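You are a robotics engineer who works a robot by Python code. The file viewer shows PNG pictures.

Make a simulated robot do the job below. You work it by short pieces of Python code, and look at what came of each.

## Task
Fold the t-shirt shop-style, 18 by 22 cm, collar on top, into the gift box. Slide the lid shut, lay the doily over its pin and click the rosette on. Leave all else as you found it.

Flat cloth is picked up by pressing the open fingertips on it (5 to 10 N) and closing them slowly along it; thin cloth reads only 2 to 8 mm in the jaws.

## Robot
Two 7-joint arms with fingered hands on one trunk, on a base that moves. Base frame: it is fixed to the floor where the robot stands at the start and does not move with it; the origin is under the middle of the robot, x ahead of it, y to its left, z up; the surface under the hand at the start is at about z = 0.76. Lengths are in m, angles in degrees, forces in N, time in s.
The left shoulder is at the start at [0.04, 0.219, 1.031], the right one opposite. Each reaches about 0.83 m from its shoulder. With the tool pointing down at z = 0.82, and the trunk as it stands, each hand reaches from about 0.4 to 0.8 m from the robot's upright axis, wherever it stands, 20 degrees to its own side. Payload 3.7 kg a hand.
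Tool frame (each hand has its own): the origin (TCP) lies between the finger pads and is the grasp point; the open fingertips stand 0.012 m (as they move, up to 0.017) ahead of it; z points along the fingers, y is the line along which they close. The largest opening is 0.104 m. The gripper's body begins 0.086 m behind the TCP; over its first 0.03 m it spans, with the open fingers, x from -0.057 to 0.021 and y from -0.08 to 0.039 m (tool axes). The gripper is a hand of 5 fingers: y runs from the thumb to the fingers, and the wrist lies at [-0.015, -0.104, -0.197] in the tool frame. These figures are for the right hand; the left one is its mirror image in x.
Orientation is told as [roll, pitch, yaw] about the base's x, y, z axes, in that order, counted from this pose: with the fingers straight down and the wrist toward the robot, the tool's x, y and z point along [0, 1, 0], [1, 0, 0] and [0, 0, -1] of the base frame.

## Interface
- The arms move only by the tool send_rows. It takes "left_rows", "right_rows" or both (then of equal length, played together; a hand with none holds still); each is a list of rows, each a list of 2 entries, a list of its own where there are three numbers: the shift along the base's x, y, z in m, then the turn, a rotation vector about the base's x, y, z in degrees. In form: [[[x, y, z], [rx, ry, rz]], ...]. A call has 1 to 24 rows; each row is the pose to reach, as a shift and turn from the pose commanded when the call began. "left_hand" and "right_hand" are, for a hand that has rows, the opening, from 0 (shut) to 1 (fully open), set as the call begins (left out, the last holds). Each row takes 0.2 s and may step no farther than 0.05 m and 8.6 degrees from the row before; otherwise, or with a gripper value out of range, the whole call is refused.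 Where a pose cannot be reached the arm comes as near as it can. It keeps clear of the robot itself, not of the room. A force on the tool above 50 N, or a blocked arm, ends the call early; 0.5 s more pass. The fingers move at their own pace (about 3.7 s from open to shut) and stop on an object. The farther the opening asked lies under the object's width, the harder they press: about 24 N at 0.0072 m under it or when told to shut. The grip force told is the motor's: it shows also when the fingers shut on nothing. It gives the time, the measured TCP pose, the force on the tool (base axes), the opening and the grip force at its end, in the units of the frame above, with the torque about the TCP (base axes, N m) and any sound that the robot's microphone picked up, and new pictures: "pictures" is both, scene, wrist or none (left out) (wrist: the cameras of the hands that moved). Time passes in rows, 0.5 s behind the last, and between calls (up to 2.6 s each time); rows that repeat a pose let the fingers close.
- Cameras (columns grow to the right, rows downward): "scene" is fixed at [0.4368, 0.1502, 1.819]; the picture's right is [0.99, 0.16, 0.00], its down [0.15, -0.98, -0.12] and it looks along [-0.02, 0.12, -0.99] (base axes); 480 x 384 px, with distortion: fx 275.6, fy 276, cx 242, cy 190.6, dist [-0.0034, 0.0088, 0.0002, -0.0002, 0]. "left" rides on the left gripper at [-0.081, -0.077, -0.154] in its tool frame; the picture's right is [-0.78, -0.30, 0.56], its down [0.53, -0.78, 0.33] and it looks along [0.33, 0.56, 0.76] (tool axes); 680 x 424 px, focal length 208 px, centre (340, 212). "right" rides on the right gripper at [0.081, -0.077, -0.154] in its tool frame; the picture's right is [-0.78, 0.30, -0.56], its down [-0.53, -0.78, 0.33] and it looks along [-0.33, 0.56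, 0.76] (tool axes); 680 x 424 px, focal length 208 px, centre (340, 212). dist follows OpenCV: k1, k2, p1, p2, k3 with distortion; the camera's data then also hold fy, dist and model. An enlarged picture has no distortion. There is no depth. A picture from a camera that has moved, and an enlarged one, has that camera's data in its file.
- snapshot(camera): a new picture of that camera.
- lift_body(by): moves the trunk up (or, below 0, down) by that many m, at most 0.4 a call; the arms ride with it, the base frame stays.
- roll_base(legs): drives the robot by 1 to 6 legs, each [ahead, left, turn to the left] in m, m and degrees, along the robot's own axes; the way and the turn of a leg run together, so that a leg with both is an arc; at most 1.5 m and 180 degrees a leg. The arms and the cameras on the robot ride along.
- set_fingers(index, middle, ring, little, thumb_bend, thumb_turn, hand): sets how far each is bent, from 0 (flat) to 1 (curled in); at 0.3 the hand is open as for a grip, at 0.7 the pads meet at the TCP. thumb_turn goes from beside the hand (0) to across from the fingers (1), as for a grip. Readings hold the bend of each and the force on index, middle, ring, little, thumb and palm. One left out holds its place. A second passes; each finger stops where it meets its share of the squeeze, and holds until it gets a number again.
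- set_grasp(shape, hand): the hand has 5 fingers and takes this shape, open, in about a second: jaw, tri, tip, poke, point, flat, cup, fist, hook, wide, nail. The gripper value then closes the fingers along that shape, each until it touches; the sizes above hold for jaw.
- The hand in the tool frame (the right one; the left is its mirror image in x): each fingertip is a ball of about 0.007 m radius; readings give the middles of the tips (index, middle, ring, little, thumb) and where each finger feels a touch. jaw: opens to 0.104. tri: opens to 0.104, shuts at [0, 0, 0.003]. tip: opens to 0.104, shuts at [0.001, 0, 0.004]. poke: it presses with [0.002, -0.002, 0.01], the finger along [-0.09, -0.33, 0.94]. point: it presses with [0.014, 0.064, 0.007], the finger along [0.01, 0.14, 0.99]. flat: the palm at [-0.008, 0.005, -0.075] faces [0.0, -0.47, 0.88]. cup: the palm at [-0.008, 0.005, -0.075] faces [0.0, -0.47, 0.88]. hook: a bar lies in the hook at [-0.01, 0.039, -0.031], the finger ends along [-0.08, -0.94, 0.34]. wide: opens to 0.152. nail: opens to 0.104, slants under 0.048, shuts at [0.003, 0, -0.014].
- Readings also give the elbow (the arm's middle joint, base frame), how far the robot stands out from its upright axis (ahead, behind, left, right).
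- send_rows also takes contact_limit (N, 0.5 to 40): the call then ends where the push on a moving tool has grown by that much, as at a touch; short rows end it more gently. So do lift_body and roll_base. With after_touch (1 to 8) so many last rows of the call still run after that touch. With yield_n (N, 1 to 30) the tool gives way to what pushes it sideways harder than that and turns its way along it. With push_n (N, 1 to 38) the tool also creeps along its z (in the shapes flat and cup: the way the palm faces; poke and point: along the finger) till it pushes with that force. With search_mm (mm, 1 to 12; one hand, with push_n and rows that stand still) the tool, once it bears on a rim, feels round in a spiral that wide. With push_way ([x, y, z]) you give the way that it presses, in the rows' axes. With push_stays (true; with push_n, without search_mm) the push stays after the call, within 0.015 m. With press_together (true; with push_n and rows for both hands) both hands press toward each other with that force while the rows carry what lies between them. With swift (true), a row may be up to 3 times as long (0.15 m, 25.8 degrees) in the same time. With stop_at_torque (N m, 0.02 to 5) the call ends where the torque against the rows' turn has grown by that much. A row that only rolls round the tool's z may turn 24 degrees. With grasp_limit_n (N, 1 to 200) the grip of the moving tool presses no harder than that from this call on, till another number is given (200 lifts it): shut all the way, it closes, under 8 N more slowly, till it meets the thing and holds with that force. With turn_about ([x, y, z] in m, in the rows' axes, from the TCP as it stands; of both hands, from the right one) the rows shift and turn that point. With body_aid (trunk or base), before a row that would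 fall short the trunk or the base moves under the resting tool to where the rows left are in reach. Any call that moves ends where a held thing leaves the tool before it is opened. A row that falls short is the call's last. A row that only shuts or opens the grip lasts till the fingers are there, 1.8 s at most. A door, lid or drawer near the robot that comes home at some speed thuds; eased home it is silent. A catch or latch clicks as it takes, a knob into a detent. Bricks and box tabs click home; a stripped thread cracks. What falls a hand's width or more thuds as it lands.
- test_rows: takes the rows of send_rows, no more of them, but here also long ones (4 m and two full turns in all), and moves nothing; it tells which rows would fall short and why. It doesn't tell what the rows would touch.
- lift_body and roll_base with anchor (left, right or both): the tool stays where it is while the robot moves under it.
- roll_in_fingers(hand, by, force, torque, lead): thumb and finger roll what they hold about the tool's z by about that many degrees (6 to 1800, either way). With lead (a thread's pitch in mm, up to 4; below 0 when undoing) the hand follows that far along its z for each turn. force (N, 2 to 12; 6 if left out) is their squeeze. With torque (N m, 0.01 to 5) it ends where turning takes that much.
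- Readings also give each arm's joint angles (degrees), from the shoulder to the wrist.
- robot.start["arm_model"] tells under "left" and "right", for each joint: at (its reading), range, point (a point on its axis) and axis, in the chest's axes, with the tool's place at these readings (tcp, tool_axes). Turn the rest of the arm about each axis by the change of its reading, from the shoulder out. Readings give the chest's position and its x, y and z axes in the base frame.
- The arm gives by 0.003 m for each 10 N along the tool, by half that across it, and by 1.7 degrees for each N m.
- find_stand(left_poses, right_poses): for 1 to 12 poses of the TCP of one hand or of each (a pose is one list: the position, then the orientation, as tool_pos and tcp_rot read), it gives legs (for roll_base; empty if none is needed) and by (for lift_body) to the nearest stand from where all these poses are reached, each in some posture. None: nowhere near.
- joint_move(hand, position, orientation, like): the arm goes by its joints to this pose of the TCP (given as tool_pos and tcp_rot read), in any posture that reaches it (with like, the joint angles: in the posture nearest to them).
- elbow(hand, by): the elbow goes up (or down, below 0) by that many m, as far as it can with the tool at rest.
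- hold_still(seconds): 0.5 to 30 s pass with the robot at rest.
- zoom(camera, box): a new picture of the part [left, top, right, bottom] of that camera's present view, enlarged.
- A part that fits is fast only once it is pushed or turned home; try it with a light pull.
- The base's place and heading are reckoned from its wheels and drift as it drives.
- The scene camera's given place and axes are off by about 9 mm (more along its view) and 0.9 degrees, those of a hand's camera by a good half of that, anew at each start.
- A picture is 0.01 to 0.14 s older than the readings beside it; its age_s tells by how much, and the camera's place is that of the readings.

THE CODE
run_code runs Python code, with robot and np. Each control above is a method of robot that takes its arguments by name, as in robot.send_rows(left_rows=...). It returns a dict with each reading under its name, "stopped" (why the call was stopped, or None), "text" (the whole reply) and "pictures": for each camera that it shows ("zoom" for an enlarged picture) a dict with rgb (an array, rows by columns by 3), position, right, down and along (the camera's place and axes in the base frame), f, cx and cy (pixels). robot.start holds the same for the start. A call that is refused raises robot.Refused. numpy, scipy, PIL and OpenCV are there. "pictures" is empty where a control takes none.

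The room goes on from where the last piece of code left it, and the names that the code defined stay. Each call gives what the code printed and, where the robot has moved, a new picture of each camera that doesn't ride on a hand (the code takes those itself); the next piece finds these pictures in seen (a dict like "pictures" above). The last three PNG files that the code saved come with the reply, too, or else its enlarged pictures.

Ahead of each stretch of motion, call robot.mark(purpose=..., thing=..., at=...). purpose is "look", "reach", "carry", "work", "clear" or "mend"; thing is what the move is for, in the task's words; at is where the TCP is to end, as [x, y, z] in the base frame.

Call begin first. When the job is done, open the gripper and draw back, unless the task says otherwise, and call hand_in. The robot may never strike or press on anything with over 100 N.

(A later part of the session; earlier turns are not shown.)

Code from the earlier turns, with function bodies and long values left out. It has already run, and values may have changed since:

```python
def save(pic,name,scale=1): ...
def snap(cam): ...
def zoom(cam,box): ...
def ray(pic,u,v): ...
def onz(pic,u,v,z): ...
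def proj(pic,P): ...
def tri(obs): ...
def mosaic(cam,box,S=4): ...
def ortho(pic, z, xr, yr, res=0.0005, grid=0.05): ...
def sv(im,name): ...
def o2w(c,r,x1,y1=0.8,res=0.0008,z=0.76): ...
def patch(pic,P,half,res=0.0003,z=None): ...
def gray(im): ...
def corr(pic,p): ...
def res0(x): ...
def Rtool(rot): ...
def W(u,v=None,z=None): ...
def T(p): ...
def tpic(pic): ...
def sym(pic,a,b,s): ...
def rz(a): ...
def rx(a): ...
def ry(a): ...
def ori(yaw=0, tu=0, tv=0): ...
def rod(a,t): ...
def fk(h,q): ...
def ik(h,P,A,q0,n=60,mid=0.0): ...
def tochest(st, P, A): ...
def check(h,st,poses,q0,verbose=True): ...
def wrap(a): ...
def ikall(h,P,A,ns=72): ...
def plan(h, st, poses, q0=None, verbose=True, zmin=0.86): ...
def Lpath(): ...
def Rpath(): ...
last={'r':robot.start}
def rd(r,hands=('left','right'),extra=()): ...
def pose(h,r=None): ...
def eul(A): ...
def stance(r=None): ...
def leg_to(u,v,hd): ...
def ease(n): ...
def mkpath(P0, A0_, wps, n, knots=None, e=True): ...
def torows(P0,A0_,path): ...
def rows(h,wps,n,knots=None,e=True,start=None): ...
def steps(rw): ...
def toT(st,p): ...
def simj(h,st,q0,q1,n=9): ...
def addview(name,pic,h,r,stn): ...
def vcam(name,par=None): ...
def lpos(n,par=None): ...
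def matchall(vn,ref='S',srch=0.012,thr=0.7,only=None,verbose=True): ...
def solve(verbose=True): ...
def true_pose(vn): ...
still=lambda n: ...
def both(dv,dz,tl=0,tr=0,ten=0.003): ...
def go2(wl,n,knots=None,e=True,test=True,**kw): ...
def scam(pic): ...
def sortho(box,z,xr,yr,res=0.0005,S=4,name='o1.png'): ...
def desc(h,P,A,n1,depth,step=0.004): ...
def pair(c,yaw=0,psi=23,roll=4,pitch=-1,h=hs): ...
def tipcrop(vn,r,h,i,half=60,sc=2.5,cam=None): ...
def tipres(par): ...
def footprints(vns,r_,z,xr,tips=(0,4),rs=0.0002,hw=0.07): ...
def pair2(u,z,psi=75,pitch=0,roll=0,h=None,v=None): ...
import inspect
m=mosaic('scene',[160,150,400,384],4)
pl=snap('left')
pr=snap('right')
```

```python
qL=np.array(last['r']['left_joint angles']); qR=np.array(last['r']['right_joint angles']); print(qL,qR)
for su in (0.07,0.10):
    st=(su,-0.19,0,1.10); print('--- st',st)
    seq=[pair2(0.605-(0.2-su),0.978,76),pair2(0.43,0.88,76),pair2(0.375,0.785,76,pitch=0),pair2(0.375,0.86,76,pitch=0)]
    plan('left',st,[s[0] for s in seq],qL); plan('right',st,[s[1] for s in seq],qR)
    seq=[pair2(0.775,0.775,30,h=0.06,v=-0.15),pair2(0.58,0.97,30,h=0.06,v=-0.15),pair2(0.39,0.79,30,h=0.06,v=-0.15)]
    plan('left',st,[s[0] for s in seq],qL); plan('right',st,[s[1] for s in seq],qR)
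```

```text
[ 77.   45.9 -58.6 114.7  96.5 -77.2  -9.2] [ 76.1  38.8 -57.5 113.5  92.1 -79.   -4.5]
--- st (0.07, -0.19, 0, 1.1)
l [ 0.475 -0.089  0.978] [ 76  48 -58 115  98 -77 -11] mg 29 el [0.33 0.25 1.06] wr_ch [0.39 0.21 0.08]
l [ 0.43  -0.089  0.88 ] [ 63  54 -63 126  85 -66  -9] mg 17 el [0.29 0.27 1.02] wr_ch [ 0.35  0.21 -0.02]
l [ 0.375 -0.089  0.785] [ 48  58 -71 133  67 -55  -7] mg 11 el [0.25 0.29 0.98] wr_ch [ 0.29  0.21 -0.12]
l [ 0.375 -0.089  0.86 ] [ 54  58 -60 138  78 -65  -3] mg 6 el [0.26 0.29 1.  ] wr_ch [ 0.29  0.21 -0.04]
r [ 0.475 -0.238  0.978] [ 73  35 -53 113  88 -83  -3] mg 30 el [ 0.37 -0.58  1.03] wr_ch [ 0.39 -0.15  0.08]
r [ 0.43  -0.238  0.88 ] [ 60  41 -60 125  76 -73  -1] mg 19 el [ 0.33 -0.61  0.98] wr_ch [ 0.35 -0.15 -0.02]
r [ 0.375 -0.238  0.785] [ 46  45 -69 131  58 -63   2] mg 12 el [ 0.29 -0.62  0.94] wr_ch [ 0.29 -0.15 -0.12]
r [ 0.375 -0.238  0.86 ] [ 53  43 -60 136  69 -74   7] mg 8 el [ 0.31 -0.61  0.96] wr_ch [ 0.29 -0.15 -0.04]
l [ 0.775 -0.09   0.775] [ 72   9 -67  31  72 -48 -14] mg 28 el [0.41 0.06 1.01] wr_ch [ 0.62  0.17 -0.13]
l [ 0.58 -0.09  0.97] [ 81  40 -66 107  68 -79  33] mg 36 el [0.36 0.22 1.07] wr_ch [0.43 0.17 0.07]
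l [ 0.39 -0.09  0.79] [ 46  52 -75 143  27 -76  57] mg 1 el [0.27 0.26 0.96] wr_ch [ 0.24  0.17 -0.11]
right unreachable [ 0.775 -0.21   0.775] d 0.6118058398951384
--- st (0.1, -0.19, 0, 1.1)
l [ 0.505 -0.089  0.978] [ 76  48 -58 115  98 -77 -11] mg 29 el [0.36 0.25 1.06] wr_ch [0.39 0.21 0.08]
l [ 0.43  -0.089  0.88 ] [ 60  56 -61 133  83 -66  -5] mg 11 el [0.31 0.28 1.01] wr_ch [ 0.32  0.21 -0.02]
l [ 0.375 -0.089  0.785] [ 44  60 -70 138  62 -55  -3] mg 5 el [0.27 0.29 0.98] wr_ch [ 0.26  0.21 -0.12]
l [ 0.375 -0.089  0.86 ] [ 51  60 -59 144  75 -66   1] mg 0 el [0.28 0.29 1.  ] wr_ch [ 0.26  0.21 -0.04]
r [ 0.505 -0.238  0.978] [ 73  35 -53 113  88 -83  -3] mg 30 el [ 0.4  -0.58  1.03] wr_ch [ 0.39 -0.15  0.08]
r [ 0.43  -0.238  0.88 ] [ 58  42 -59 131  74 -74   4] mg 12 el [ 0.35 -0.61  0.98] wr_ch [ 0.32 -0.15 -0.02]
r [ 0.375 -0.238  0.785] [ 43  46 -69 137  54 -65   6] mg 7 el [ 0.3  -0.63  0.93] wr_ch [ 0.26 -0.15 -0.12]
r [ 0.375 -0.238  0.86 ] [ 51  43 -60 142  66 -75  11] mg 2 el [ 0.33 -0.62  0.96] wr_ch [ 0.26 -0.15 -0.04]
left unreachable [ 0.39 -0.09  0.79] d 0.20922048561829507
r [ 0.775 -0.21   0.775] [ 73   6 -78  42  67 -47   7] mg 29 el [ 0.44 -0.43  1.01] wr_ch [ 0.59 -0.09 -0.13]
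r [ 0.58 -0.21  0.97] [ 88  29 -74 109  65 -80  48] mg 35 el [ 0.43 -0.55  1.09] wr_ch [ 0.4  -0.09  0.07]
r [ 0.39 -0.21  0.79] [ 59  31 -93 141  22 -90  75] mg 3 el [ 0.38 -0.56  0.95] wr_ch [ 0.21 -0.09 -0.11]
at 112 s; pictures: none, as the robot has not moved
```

```python
robot.mark(purpose='mend',thing='t-shirt',at=list(W(0.37,-0.16,0.785)))
leg=leg_to(0.08,-0.20,0); print(leg)
r=rd(robot.roll_base(legs=[leg])); print(stance())
save(mosaic('scene',[200,200,360,330],4),'s1.png',2)
save(snap('right'),'r1.png',2); save(snap('left'),'l1.png',2)
```

```text
[-0.11708290864095786, -0.01766911634652832, 0.05000000000000071]
t 114.2 stopped None
  left uvz [ 0.4904 -0.1058  0.9781] rot [0.2, 0.1, -59.2] F [-0.2 -0.2 -0.1] M [ 0.01 -0.02  0.02] w 0.0 g 24.2 ff [0.0, 0.1, 0.0, 0.1, 0.0, 0.0]
     q [77.0, 45.9, -58.5, 114.5, 96.5, -77.2, -9.3] el [0.351 0.236 1.059]
  right uvz [ 0.4898 -0.2553  0.9782] rot [-0.3, 0.0, 93.3] F [ 0.2 -0.1 -0.2] M [0.   0.01 0.  ] w 0.0028 g 23.8 ff [0.0, 0.0, 0.0, 0.1, 0.0, 0.1]
     q [76.1, 38.8, -57.6, 113.8, 91.7, -78.9, -4.4] el [ 0.375 -0.603  1.05 ]
(np.float64(0.0837057196905567), np.float64(-0.199050150693452), np.float64(0.004444154373916865), np.float64(1.1005))
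at 117 s; pictures: scene, s1.png, r1.png, l1.png
```

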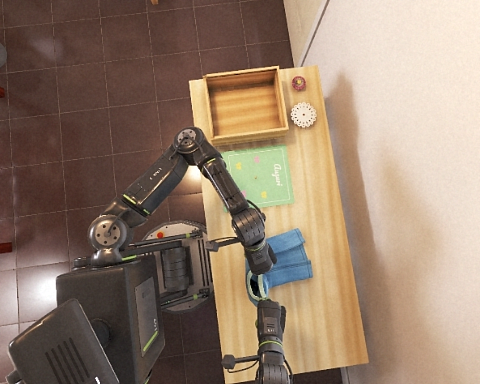

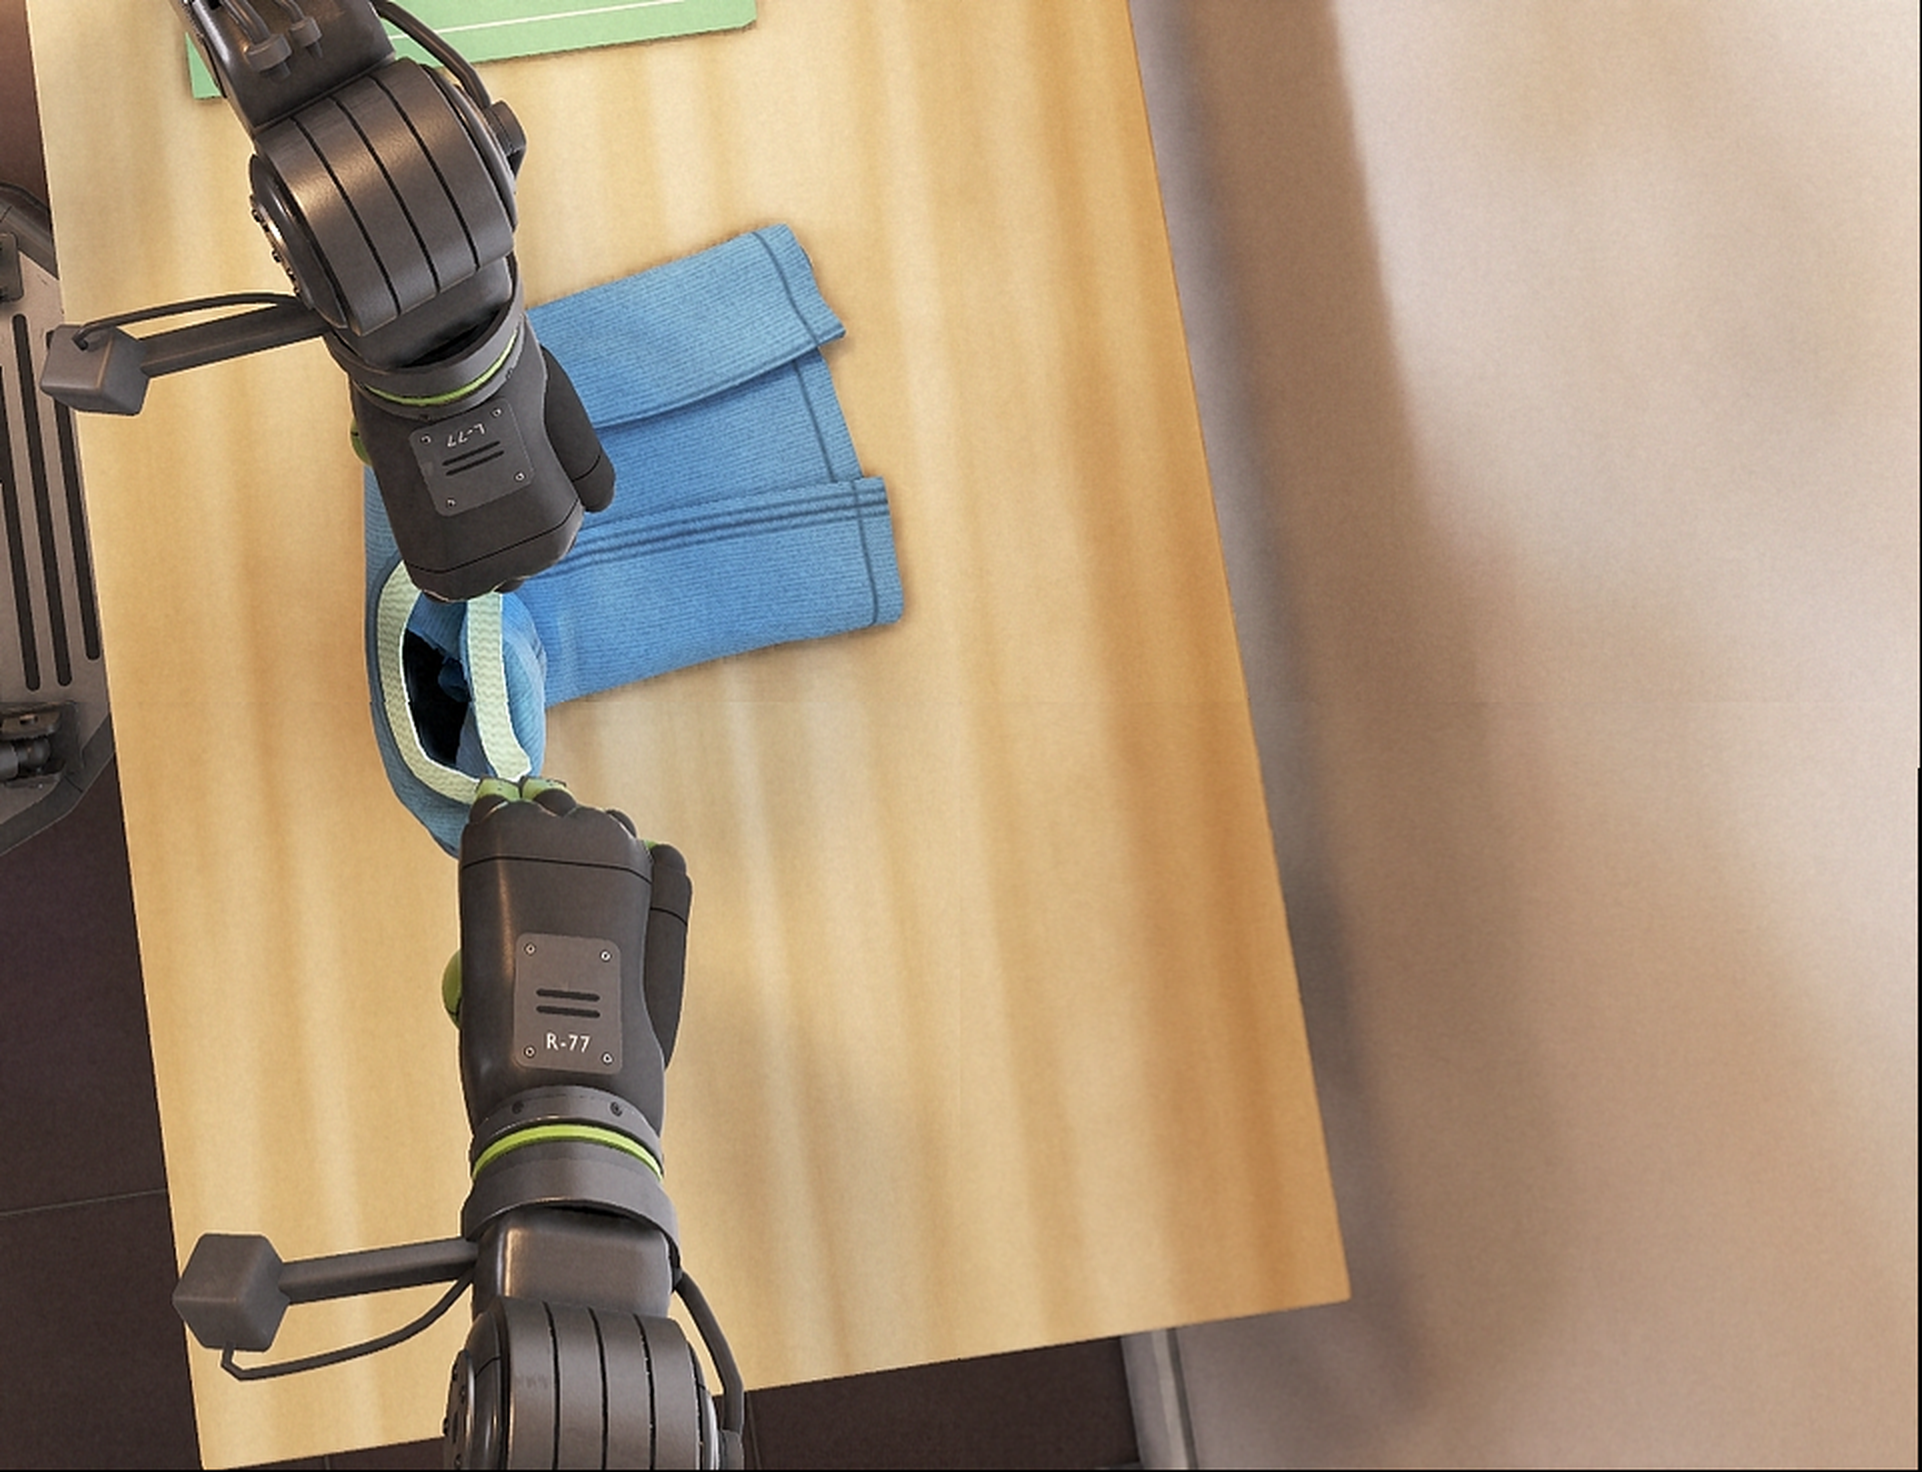

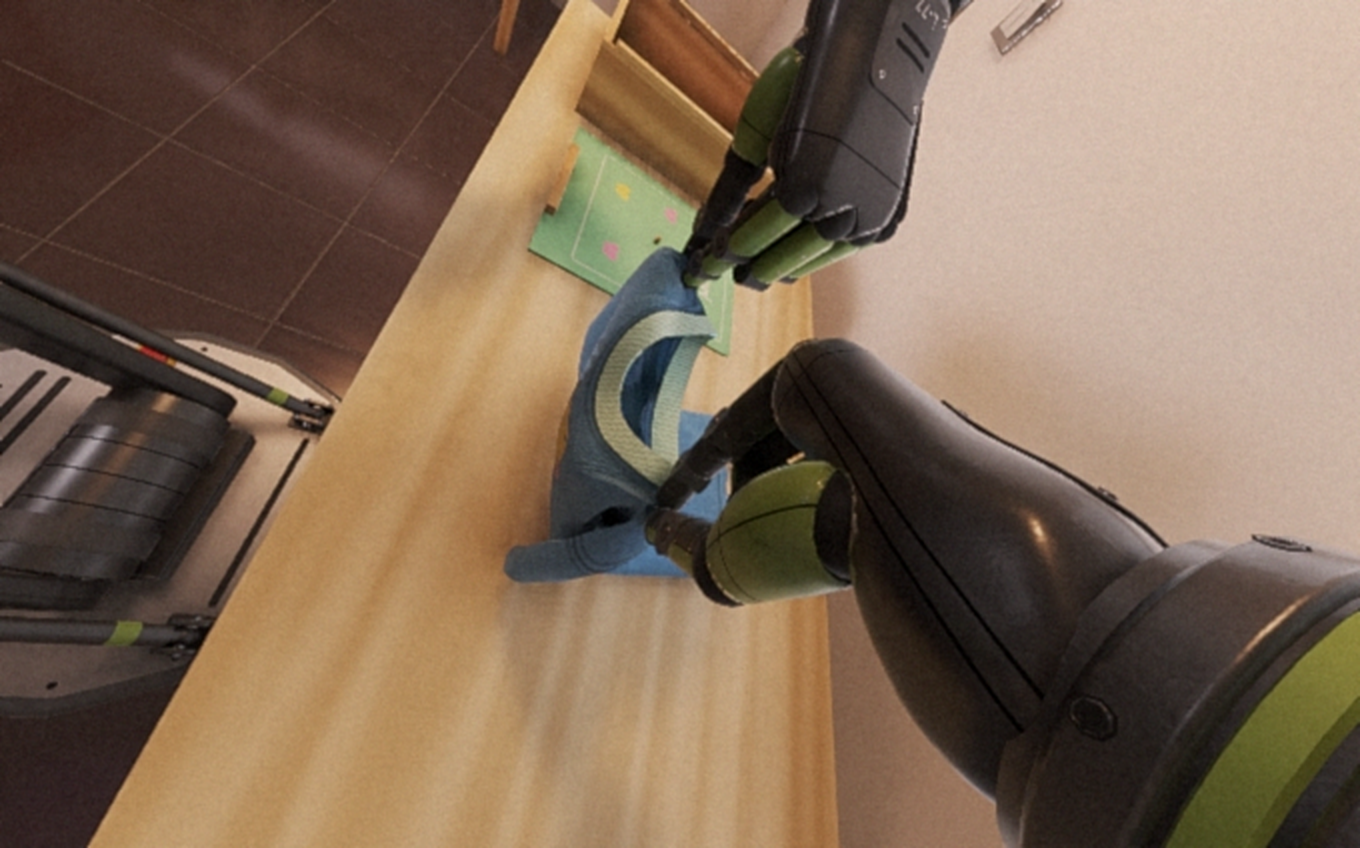

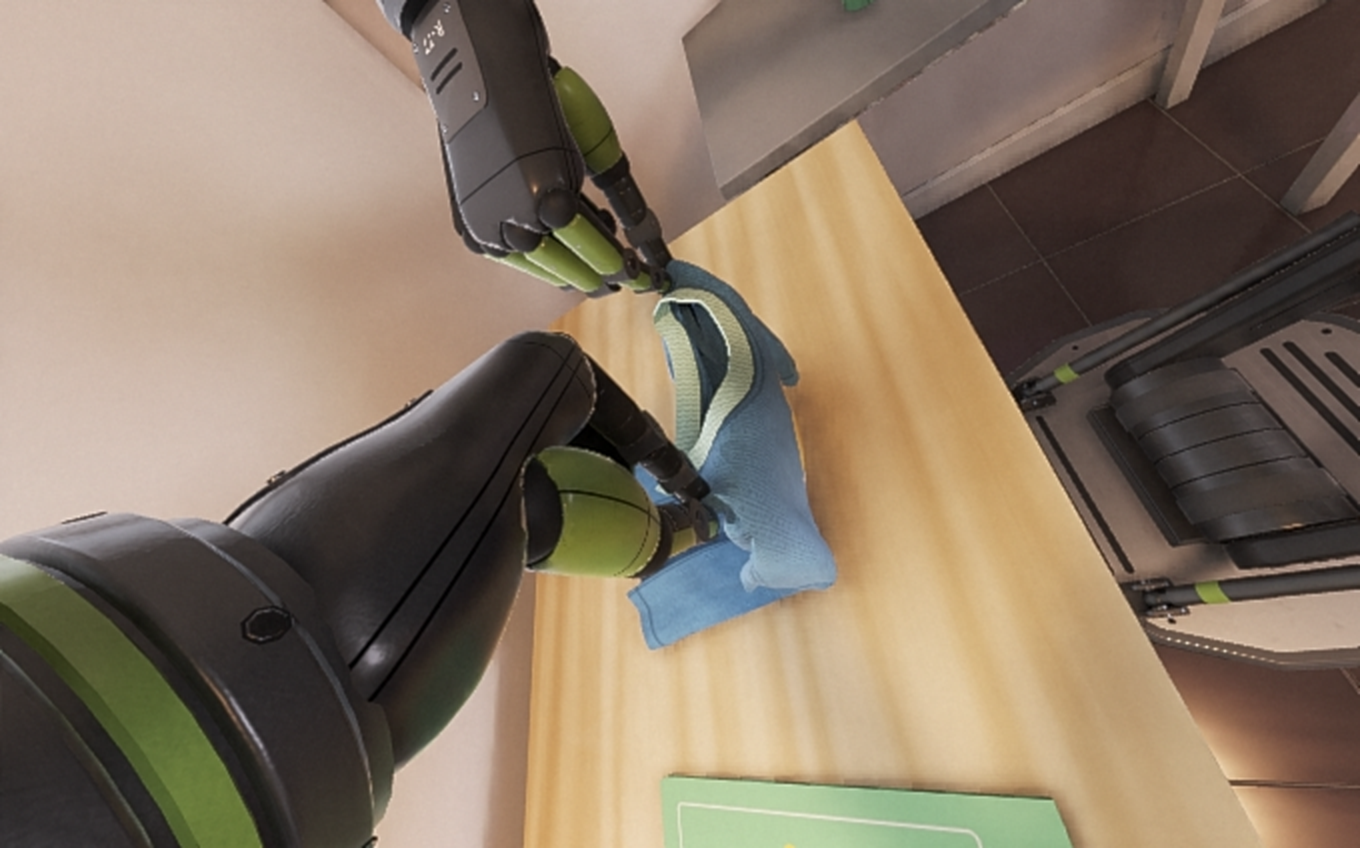

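```python
m=sortho([200,200,360,330],0.766,(0.28,0.88),(-0.40,0.06),0.0005)
save(mosaic('right',[230,150,380,310],6),'r2.png',1)
save(mosaic('left',[300,150,450,340],6),'l2.png',1)
```

```text
at 123 s; pictures: o1.png, r2.png, l2.png
```

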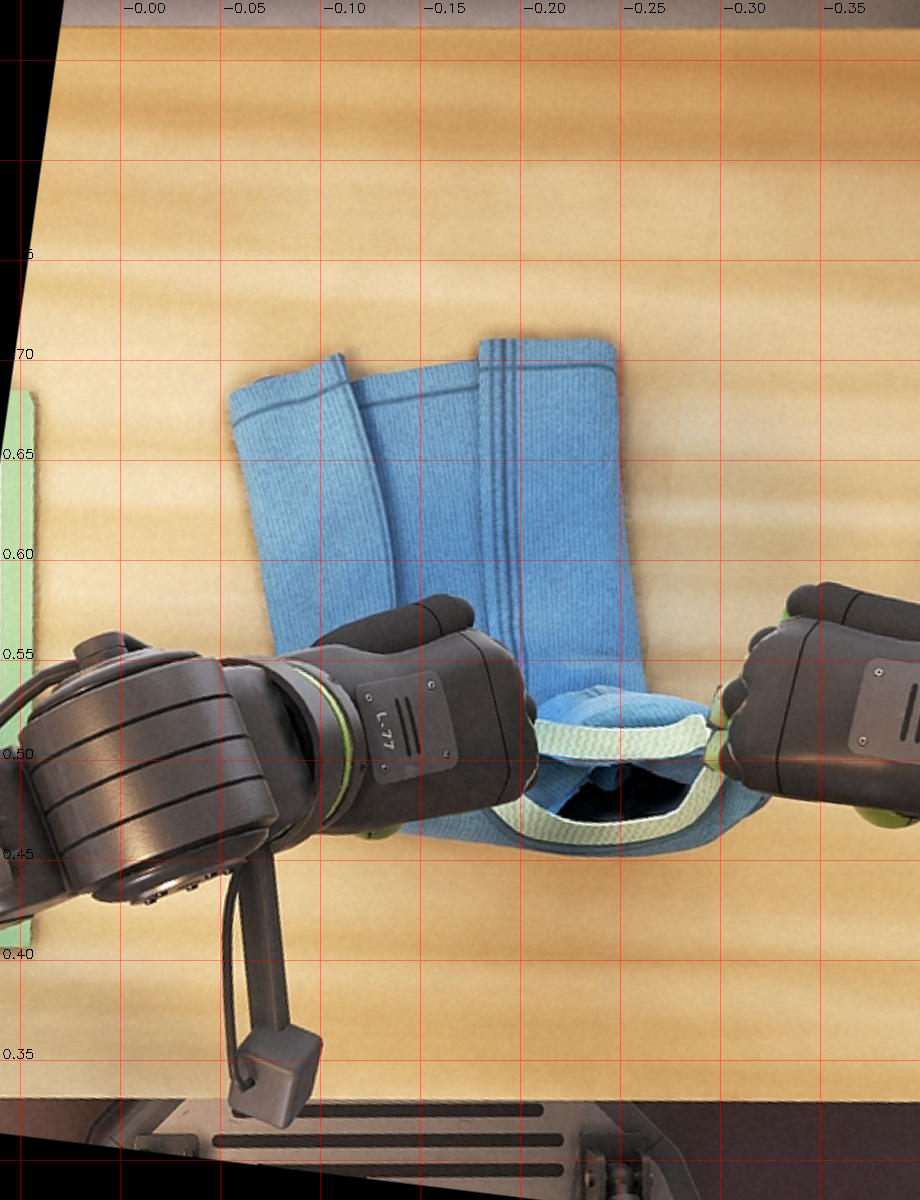

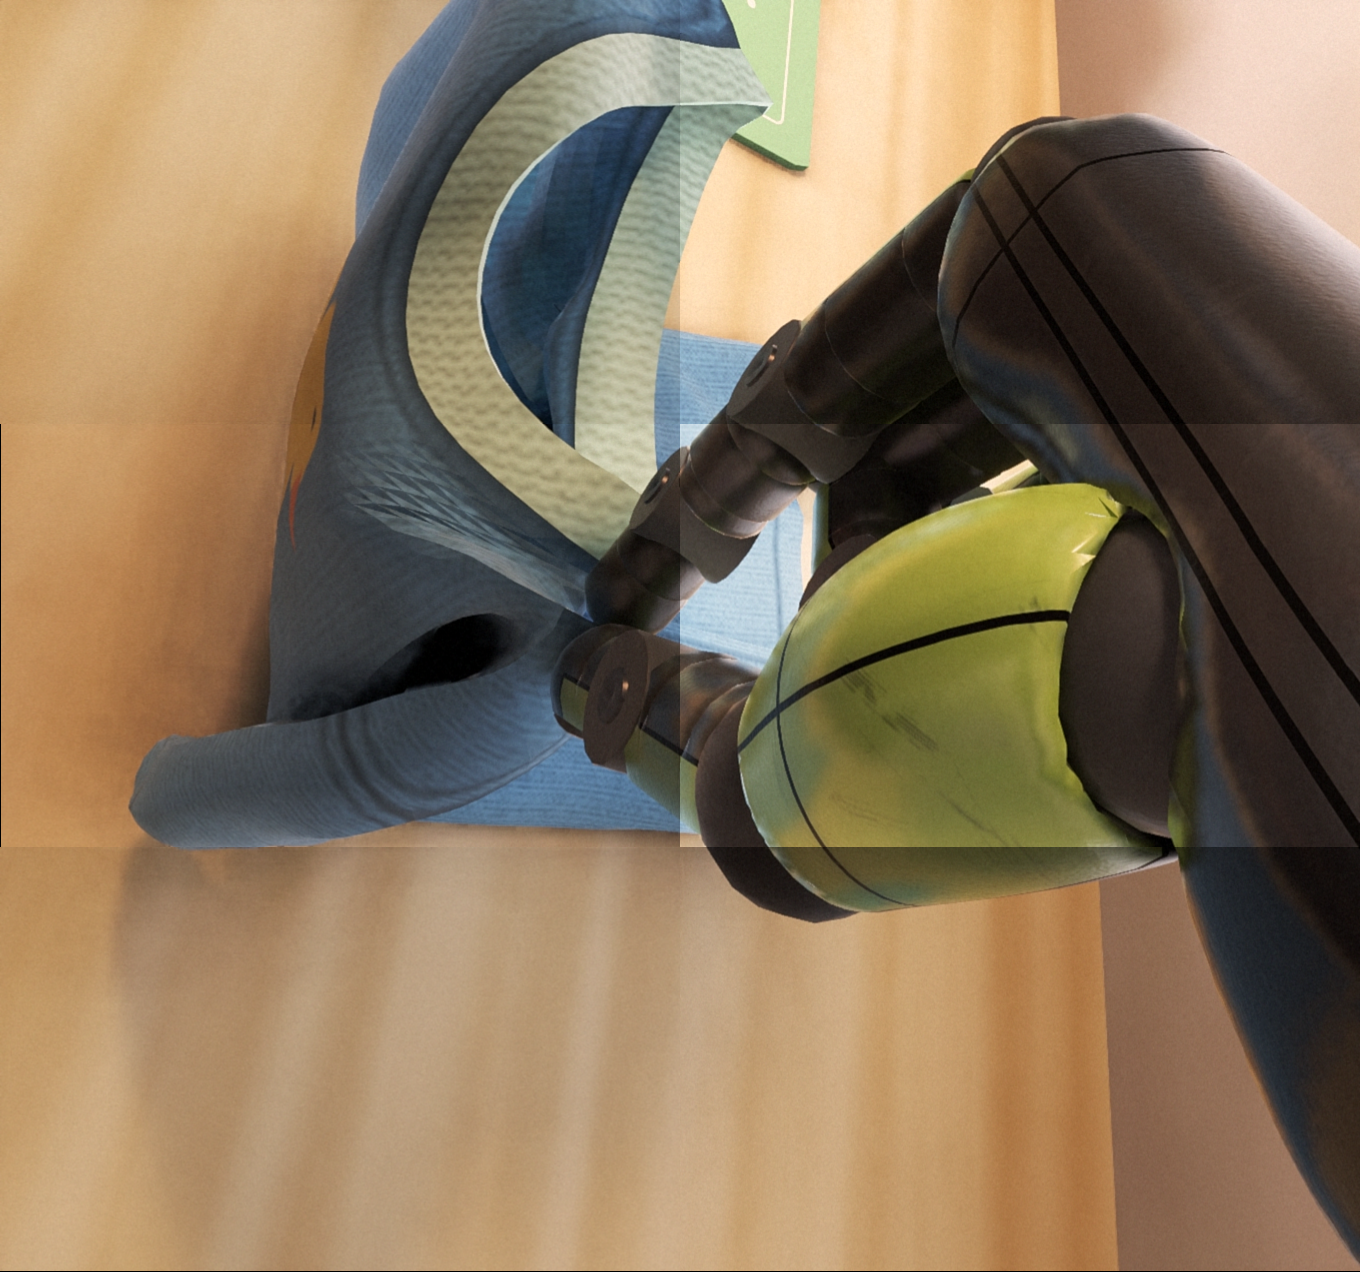

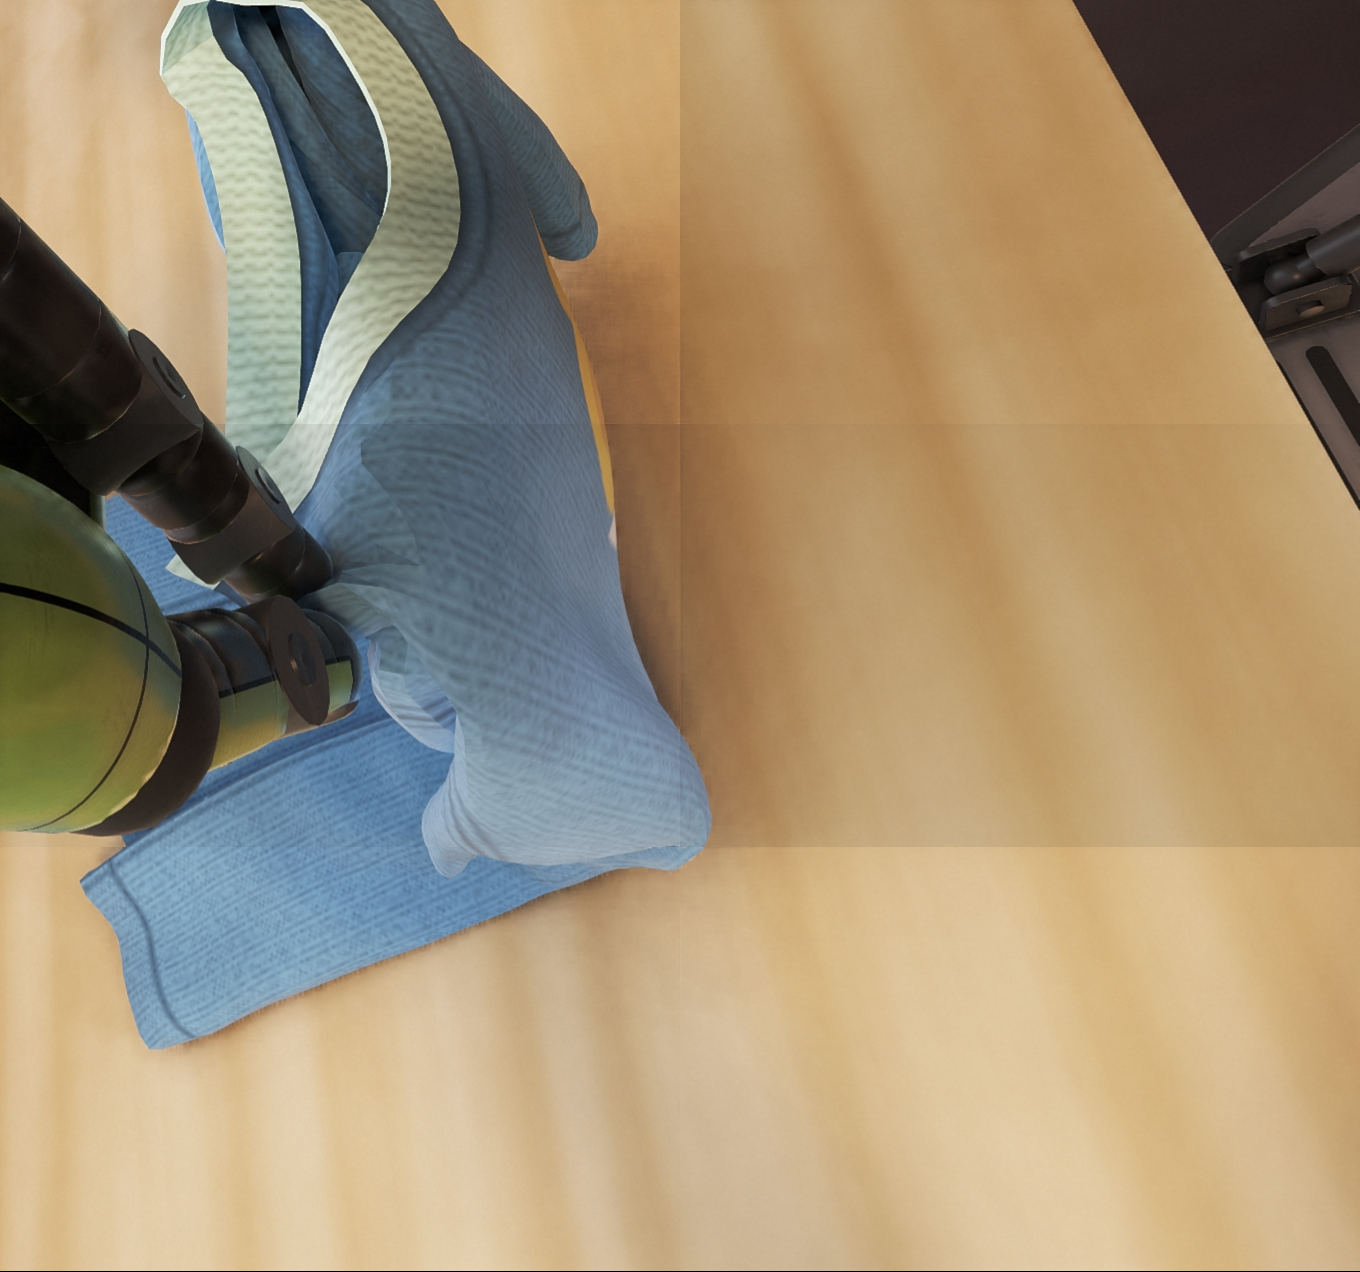

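```python
wl=[pair2(0.45,0.955,76,v=-0.178),pair2(0.398,0.92,76,v=-0.168),pair2(0.378,0.865,76,v=-0.158),pair2(0.38,0.80,76,v=-0.15)]
r=go2(wl,16)
m=sortho([200,200,360,330],0.766,(0.28,0.88),(-0.40,0.06),0.0005)
save(snap('right'),'r1.png',2); save(snap('left'),'l1.png',2)
```

```text
(np.float64(0.019), np.float64(0.1)) (np.float64(0.019), np.float64(0.1))
t 130.4 stopped None
  left uvz [ 0.3797 -0.0748  0.8004] rot [0.2, 0.1, -59.2] F [-0.3  0.1  0.3] M [ 0.01 -0.03  0.04] w 0.0 g 23.9 ff [0.0, 0.0, 0.0, 0.0, 0.1, 0.0]
     q [47.9, 63.4, -68.0, 136.1, 71.0, -54.7, -9.0] el [0.245 0.296 1.   ]
  right uvz [ 0.3801 -0.2247  0.7995] rot [-0.1, -0.1, 92.7] F [-0.2 -0.2  0. ] M [ 0.02 -0.02  0.  ] w 0.003 g 23.7 ff [0.0, 0.0, 0.0, 0.0, 0.0, 0.1]
     q [51.5, 42.0, -73.2, 133.0, 56.6, -64.2, 9.0] el [ 0.32  -0.616  0.951]
  > left joints allow a turn about the tool's z of: [210.0, -20.0]
  > right joints allow a turn about the tool's z of: [70.0, -210.0]
at 130 s; pictures: scene, o1.png, r1.png, l1.png
```

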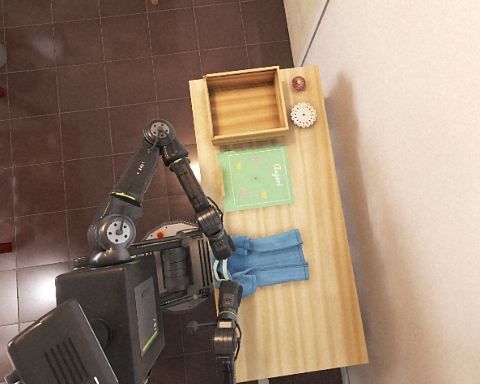

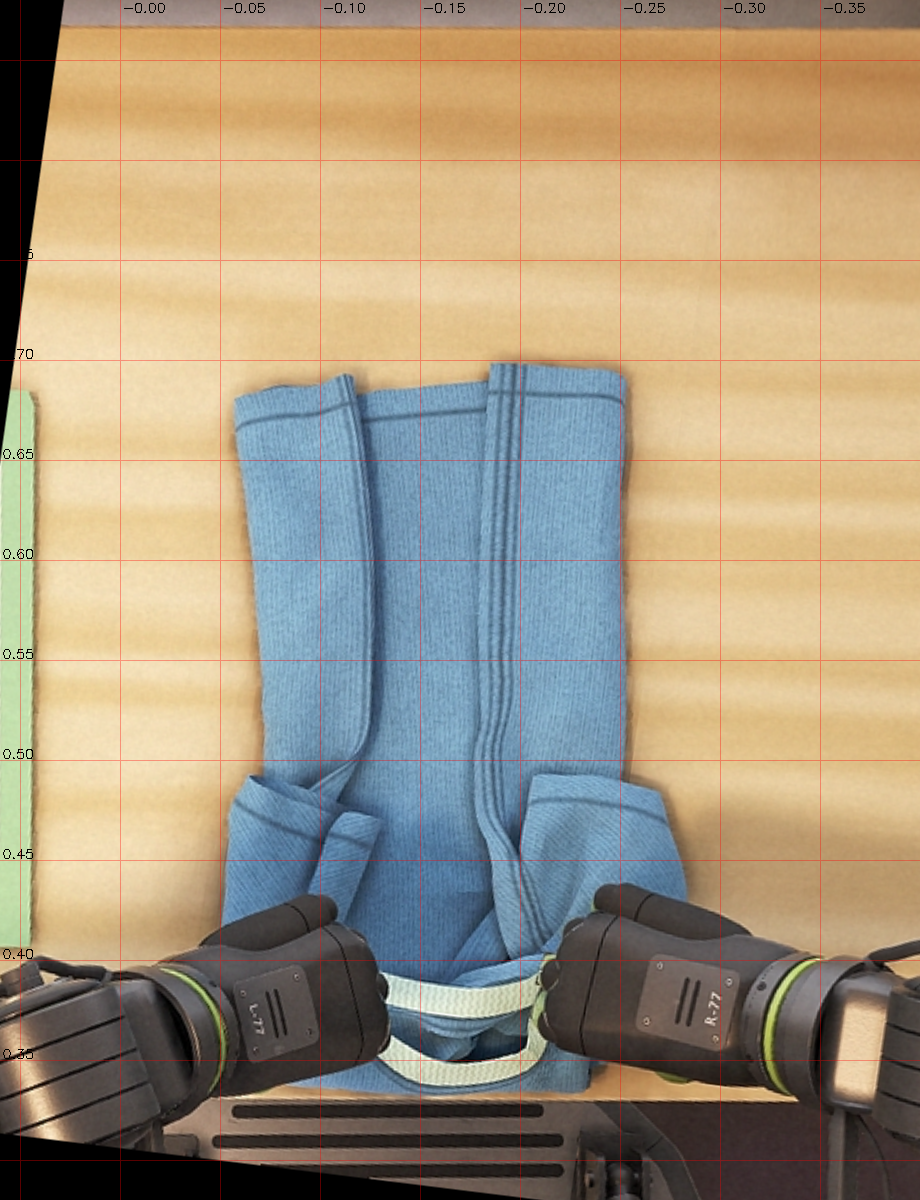

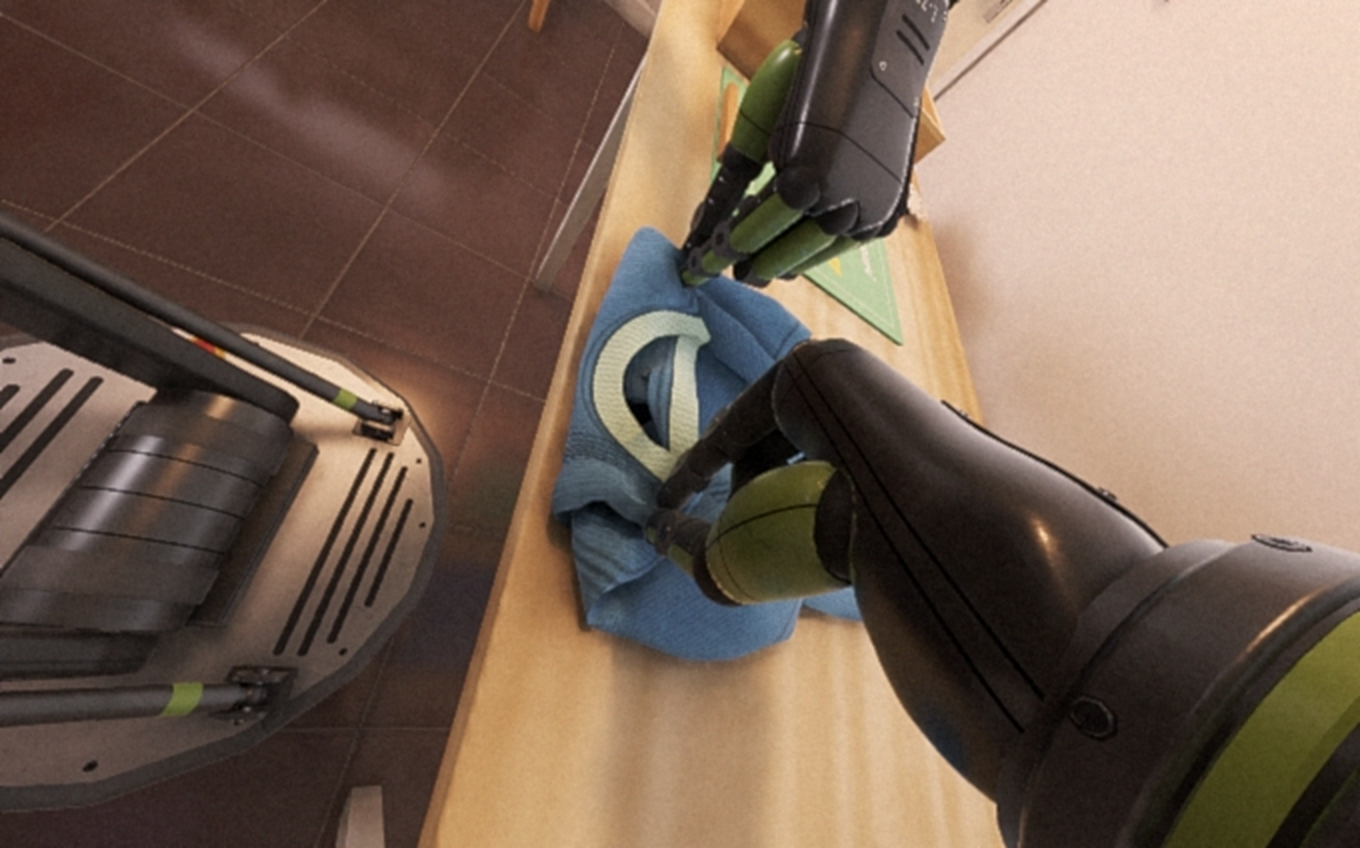

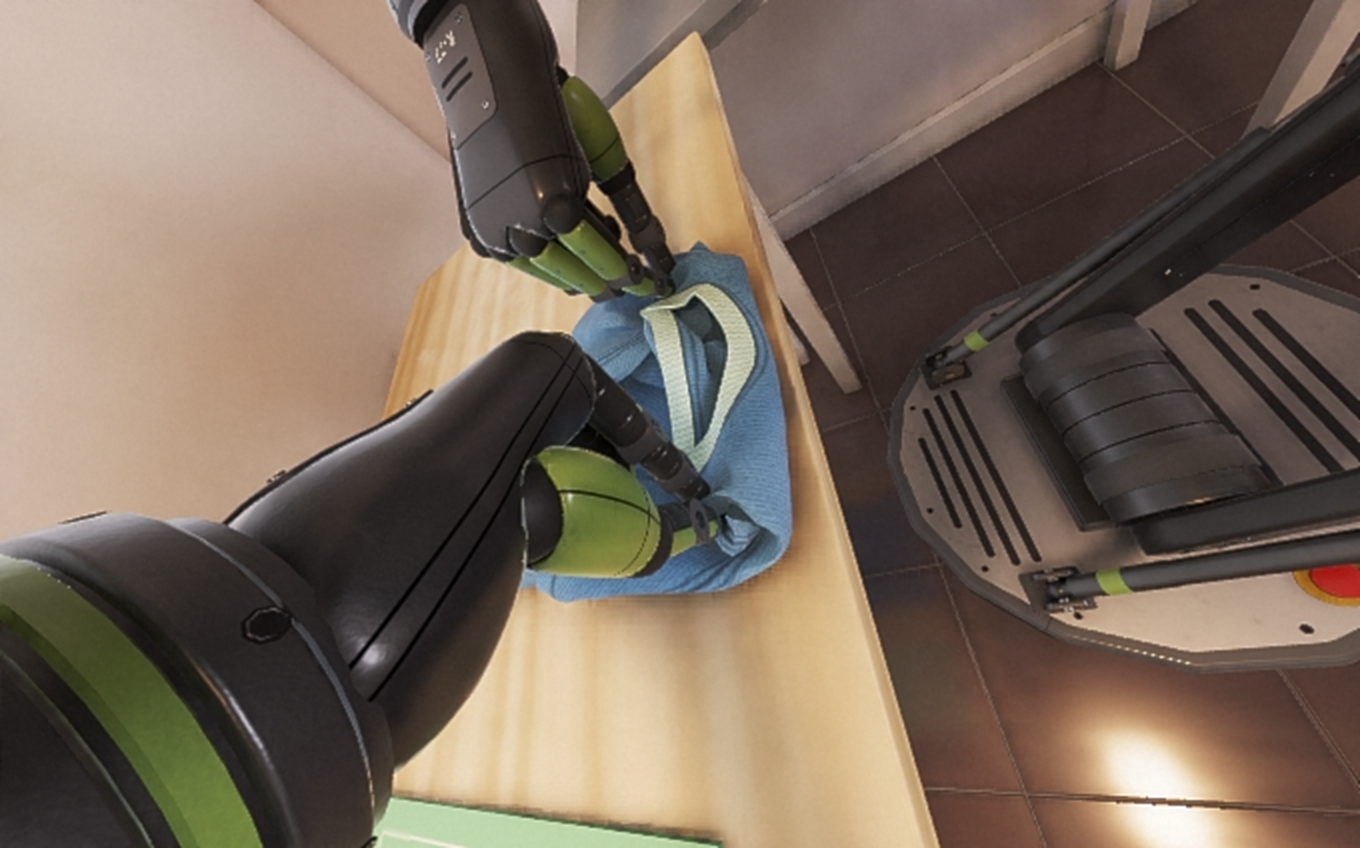

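```python
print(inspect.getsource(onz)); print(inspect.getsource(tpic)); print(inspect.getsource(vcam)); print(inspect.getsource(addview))
for px in [(450,310),(442,239),(391,112),(422,165)]:
    print(px,np.round(onz(m,px,0.766),4))
save(mosaic('right',[260,100,440,345],6),'r2.png',1)
save(mosaic('left',[255,110,420,315],6),'l2.png',1)
m2=sortho([200,215,300,310],0.775,(0.30,0.56),(-0.33,0.0),0.00025,S=6)
```

```text
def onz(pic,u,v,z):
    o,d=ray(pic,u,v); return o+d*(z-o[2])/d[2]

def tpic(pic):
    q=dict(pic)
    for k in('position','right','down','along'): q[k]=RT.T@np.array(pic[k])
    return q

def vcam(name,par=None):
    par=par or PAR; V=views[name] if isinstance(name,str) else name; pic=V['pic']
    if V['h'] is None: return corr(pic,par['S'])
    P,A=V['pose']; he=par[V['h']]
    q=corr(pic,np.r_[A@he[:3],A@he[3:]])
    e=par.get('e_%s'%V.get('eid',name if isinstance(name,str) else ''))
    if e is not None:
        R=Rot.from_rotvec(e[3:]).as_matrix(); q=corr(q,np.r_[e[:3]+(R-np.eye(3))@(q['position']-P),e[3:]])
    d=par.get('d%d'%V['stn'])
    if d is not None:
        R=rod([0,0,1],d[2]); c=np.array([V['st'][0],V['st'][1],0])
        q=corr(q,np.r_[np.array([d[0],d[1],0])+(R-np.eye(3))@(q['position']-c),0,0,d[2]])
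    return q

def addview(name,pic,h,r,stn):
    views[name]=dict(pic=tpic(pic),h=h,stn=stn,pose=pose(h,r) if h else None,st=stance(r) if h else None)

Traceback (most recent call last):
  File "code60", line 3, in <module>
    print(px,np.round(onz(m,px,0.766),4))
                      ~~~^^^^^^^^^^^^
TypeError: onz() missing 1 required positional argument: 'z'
at 130 s; pictures: none, as the robot has not moved
```

```python
for px in [(450,310),(442,239),(391,112),(422,165)]:
    print(px,np.round(onz(m,*px,0.766),4))
save(mosaic('right',[260,100,440,345],6),'r2.png',1)
save(mosaic('left',[255,110,420,315],6),'l2.png',1)
m2=sortho([200,215,300,310],0.775,(0.30,0.56),(-0.33,0.0),0.00025,S=6)
```

```text
(450, 310) [ 0.708  -0.2474  0.766 ]
(442, 239) [ 0.7112 -0.1809  0.766 ]
(391, 112) [ 0.6818 -0.0547  0.766 ]
(422, 165) [ 0.7034 -0.109   0.766 ]
at 130 s; pictures: r2.png, l2.png, o1.png
```

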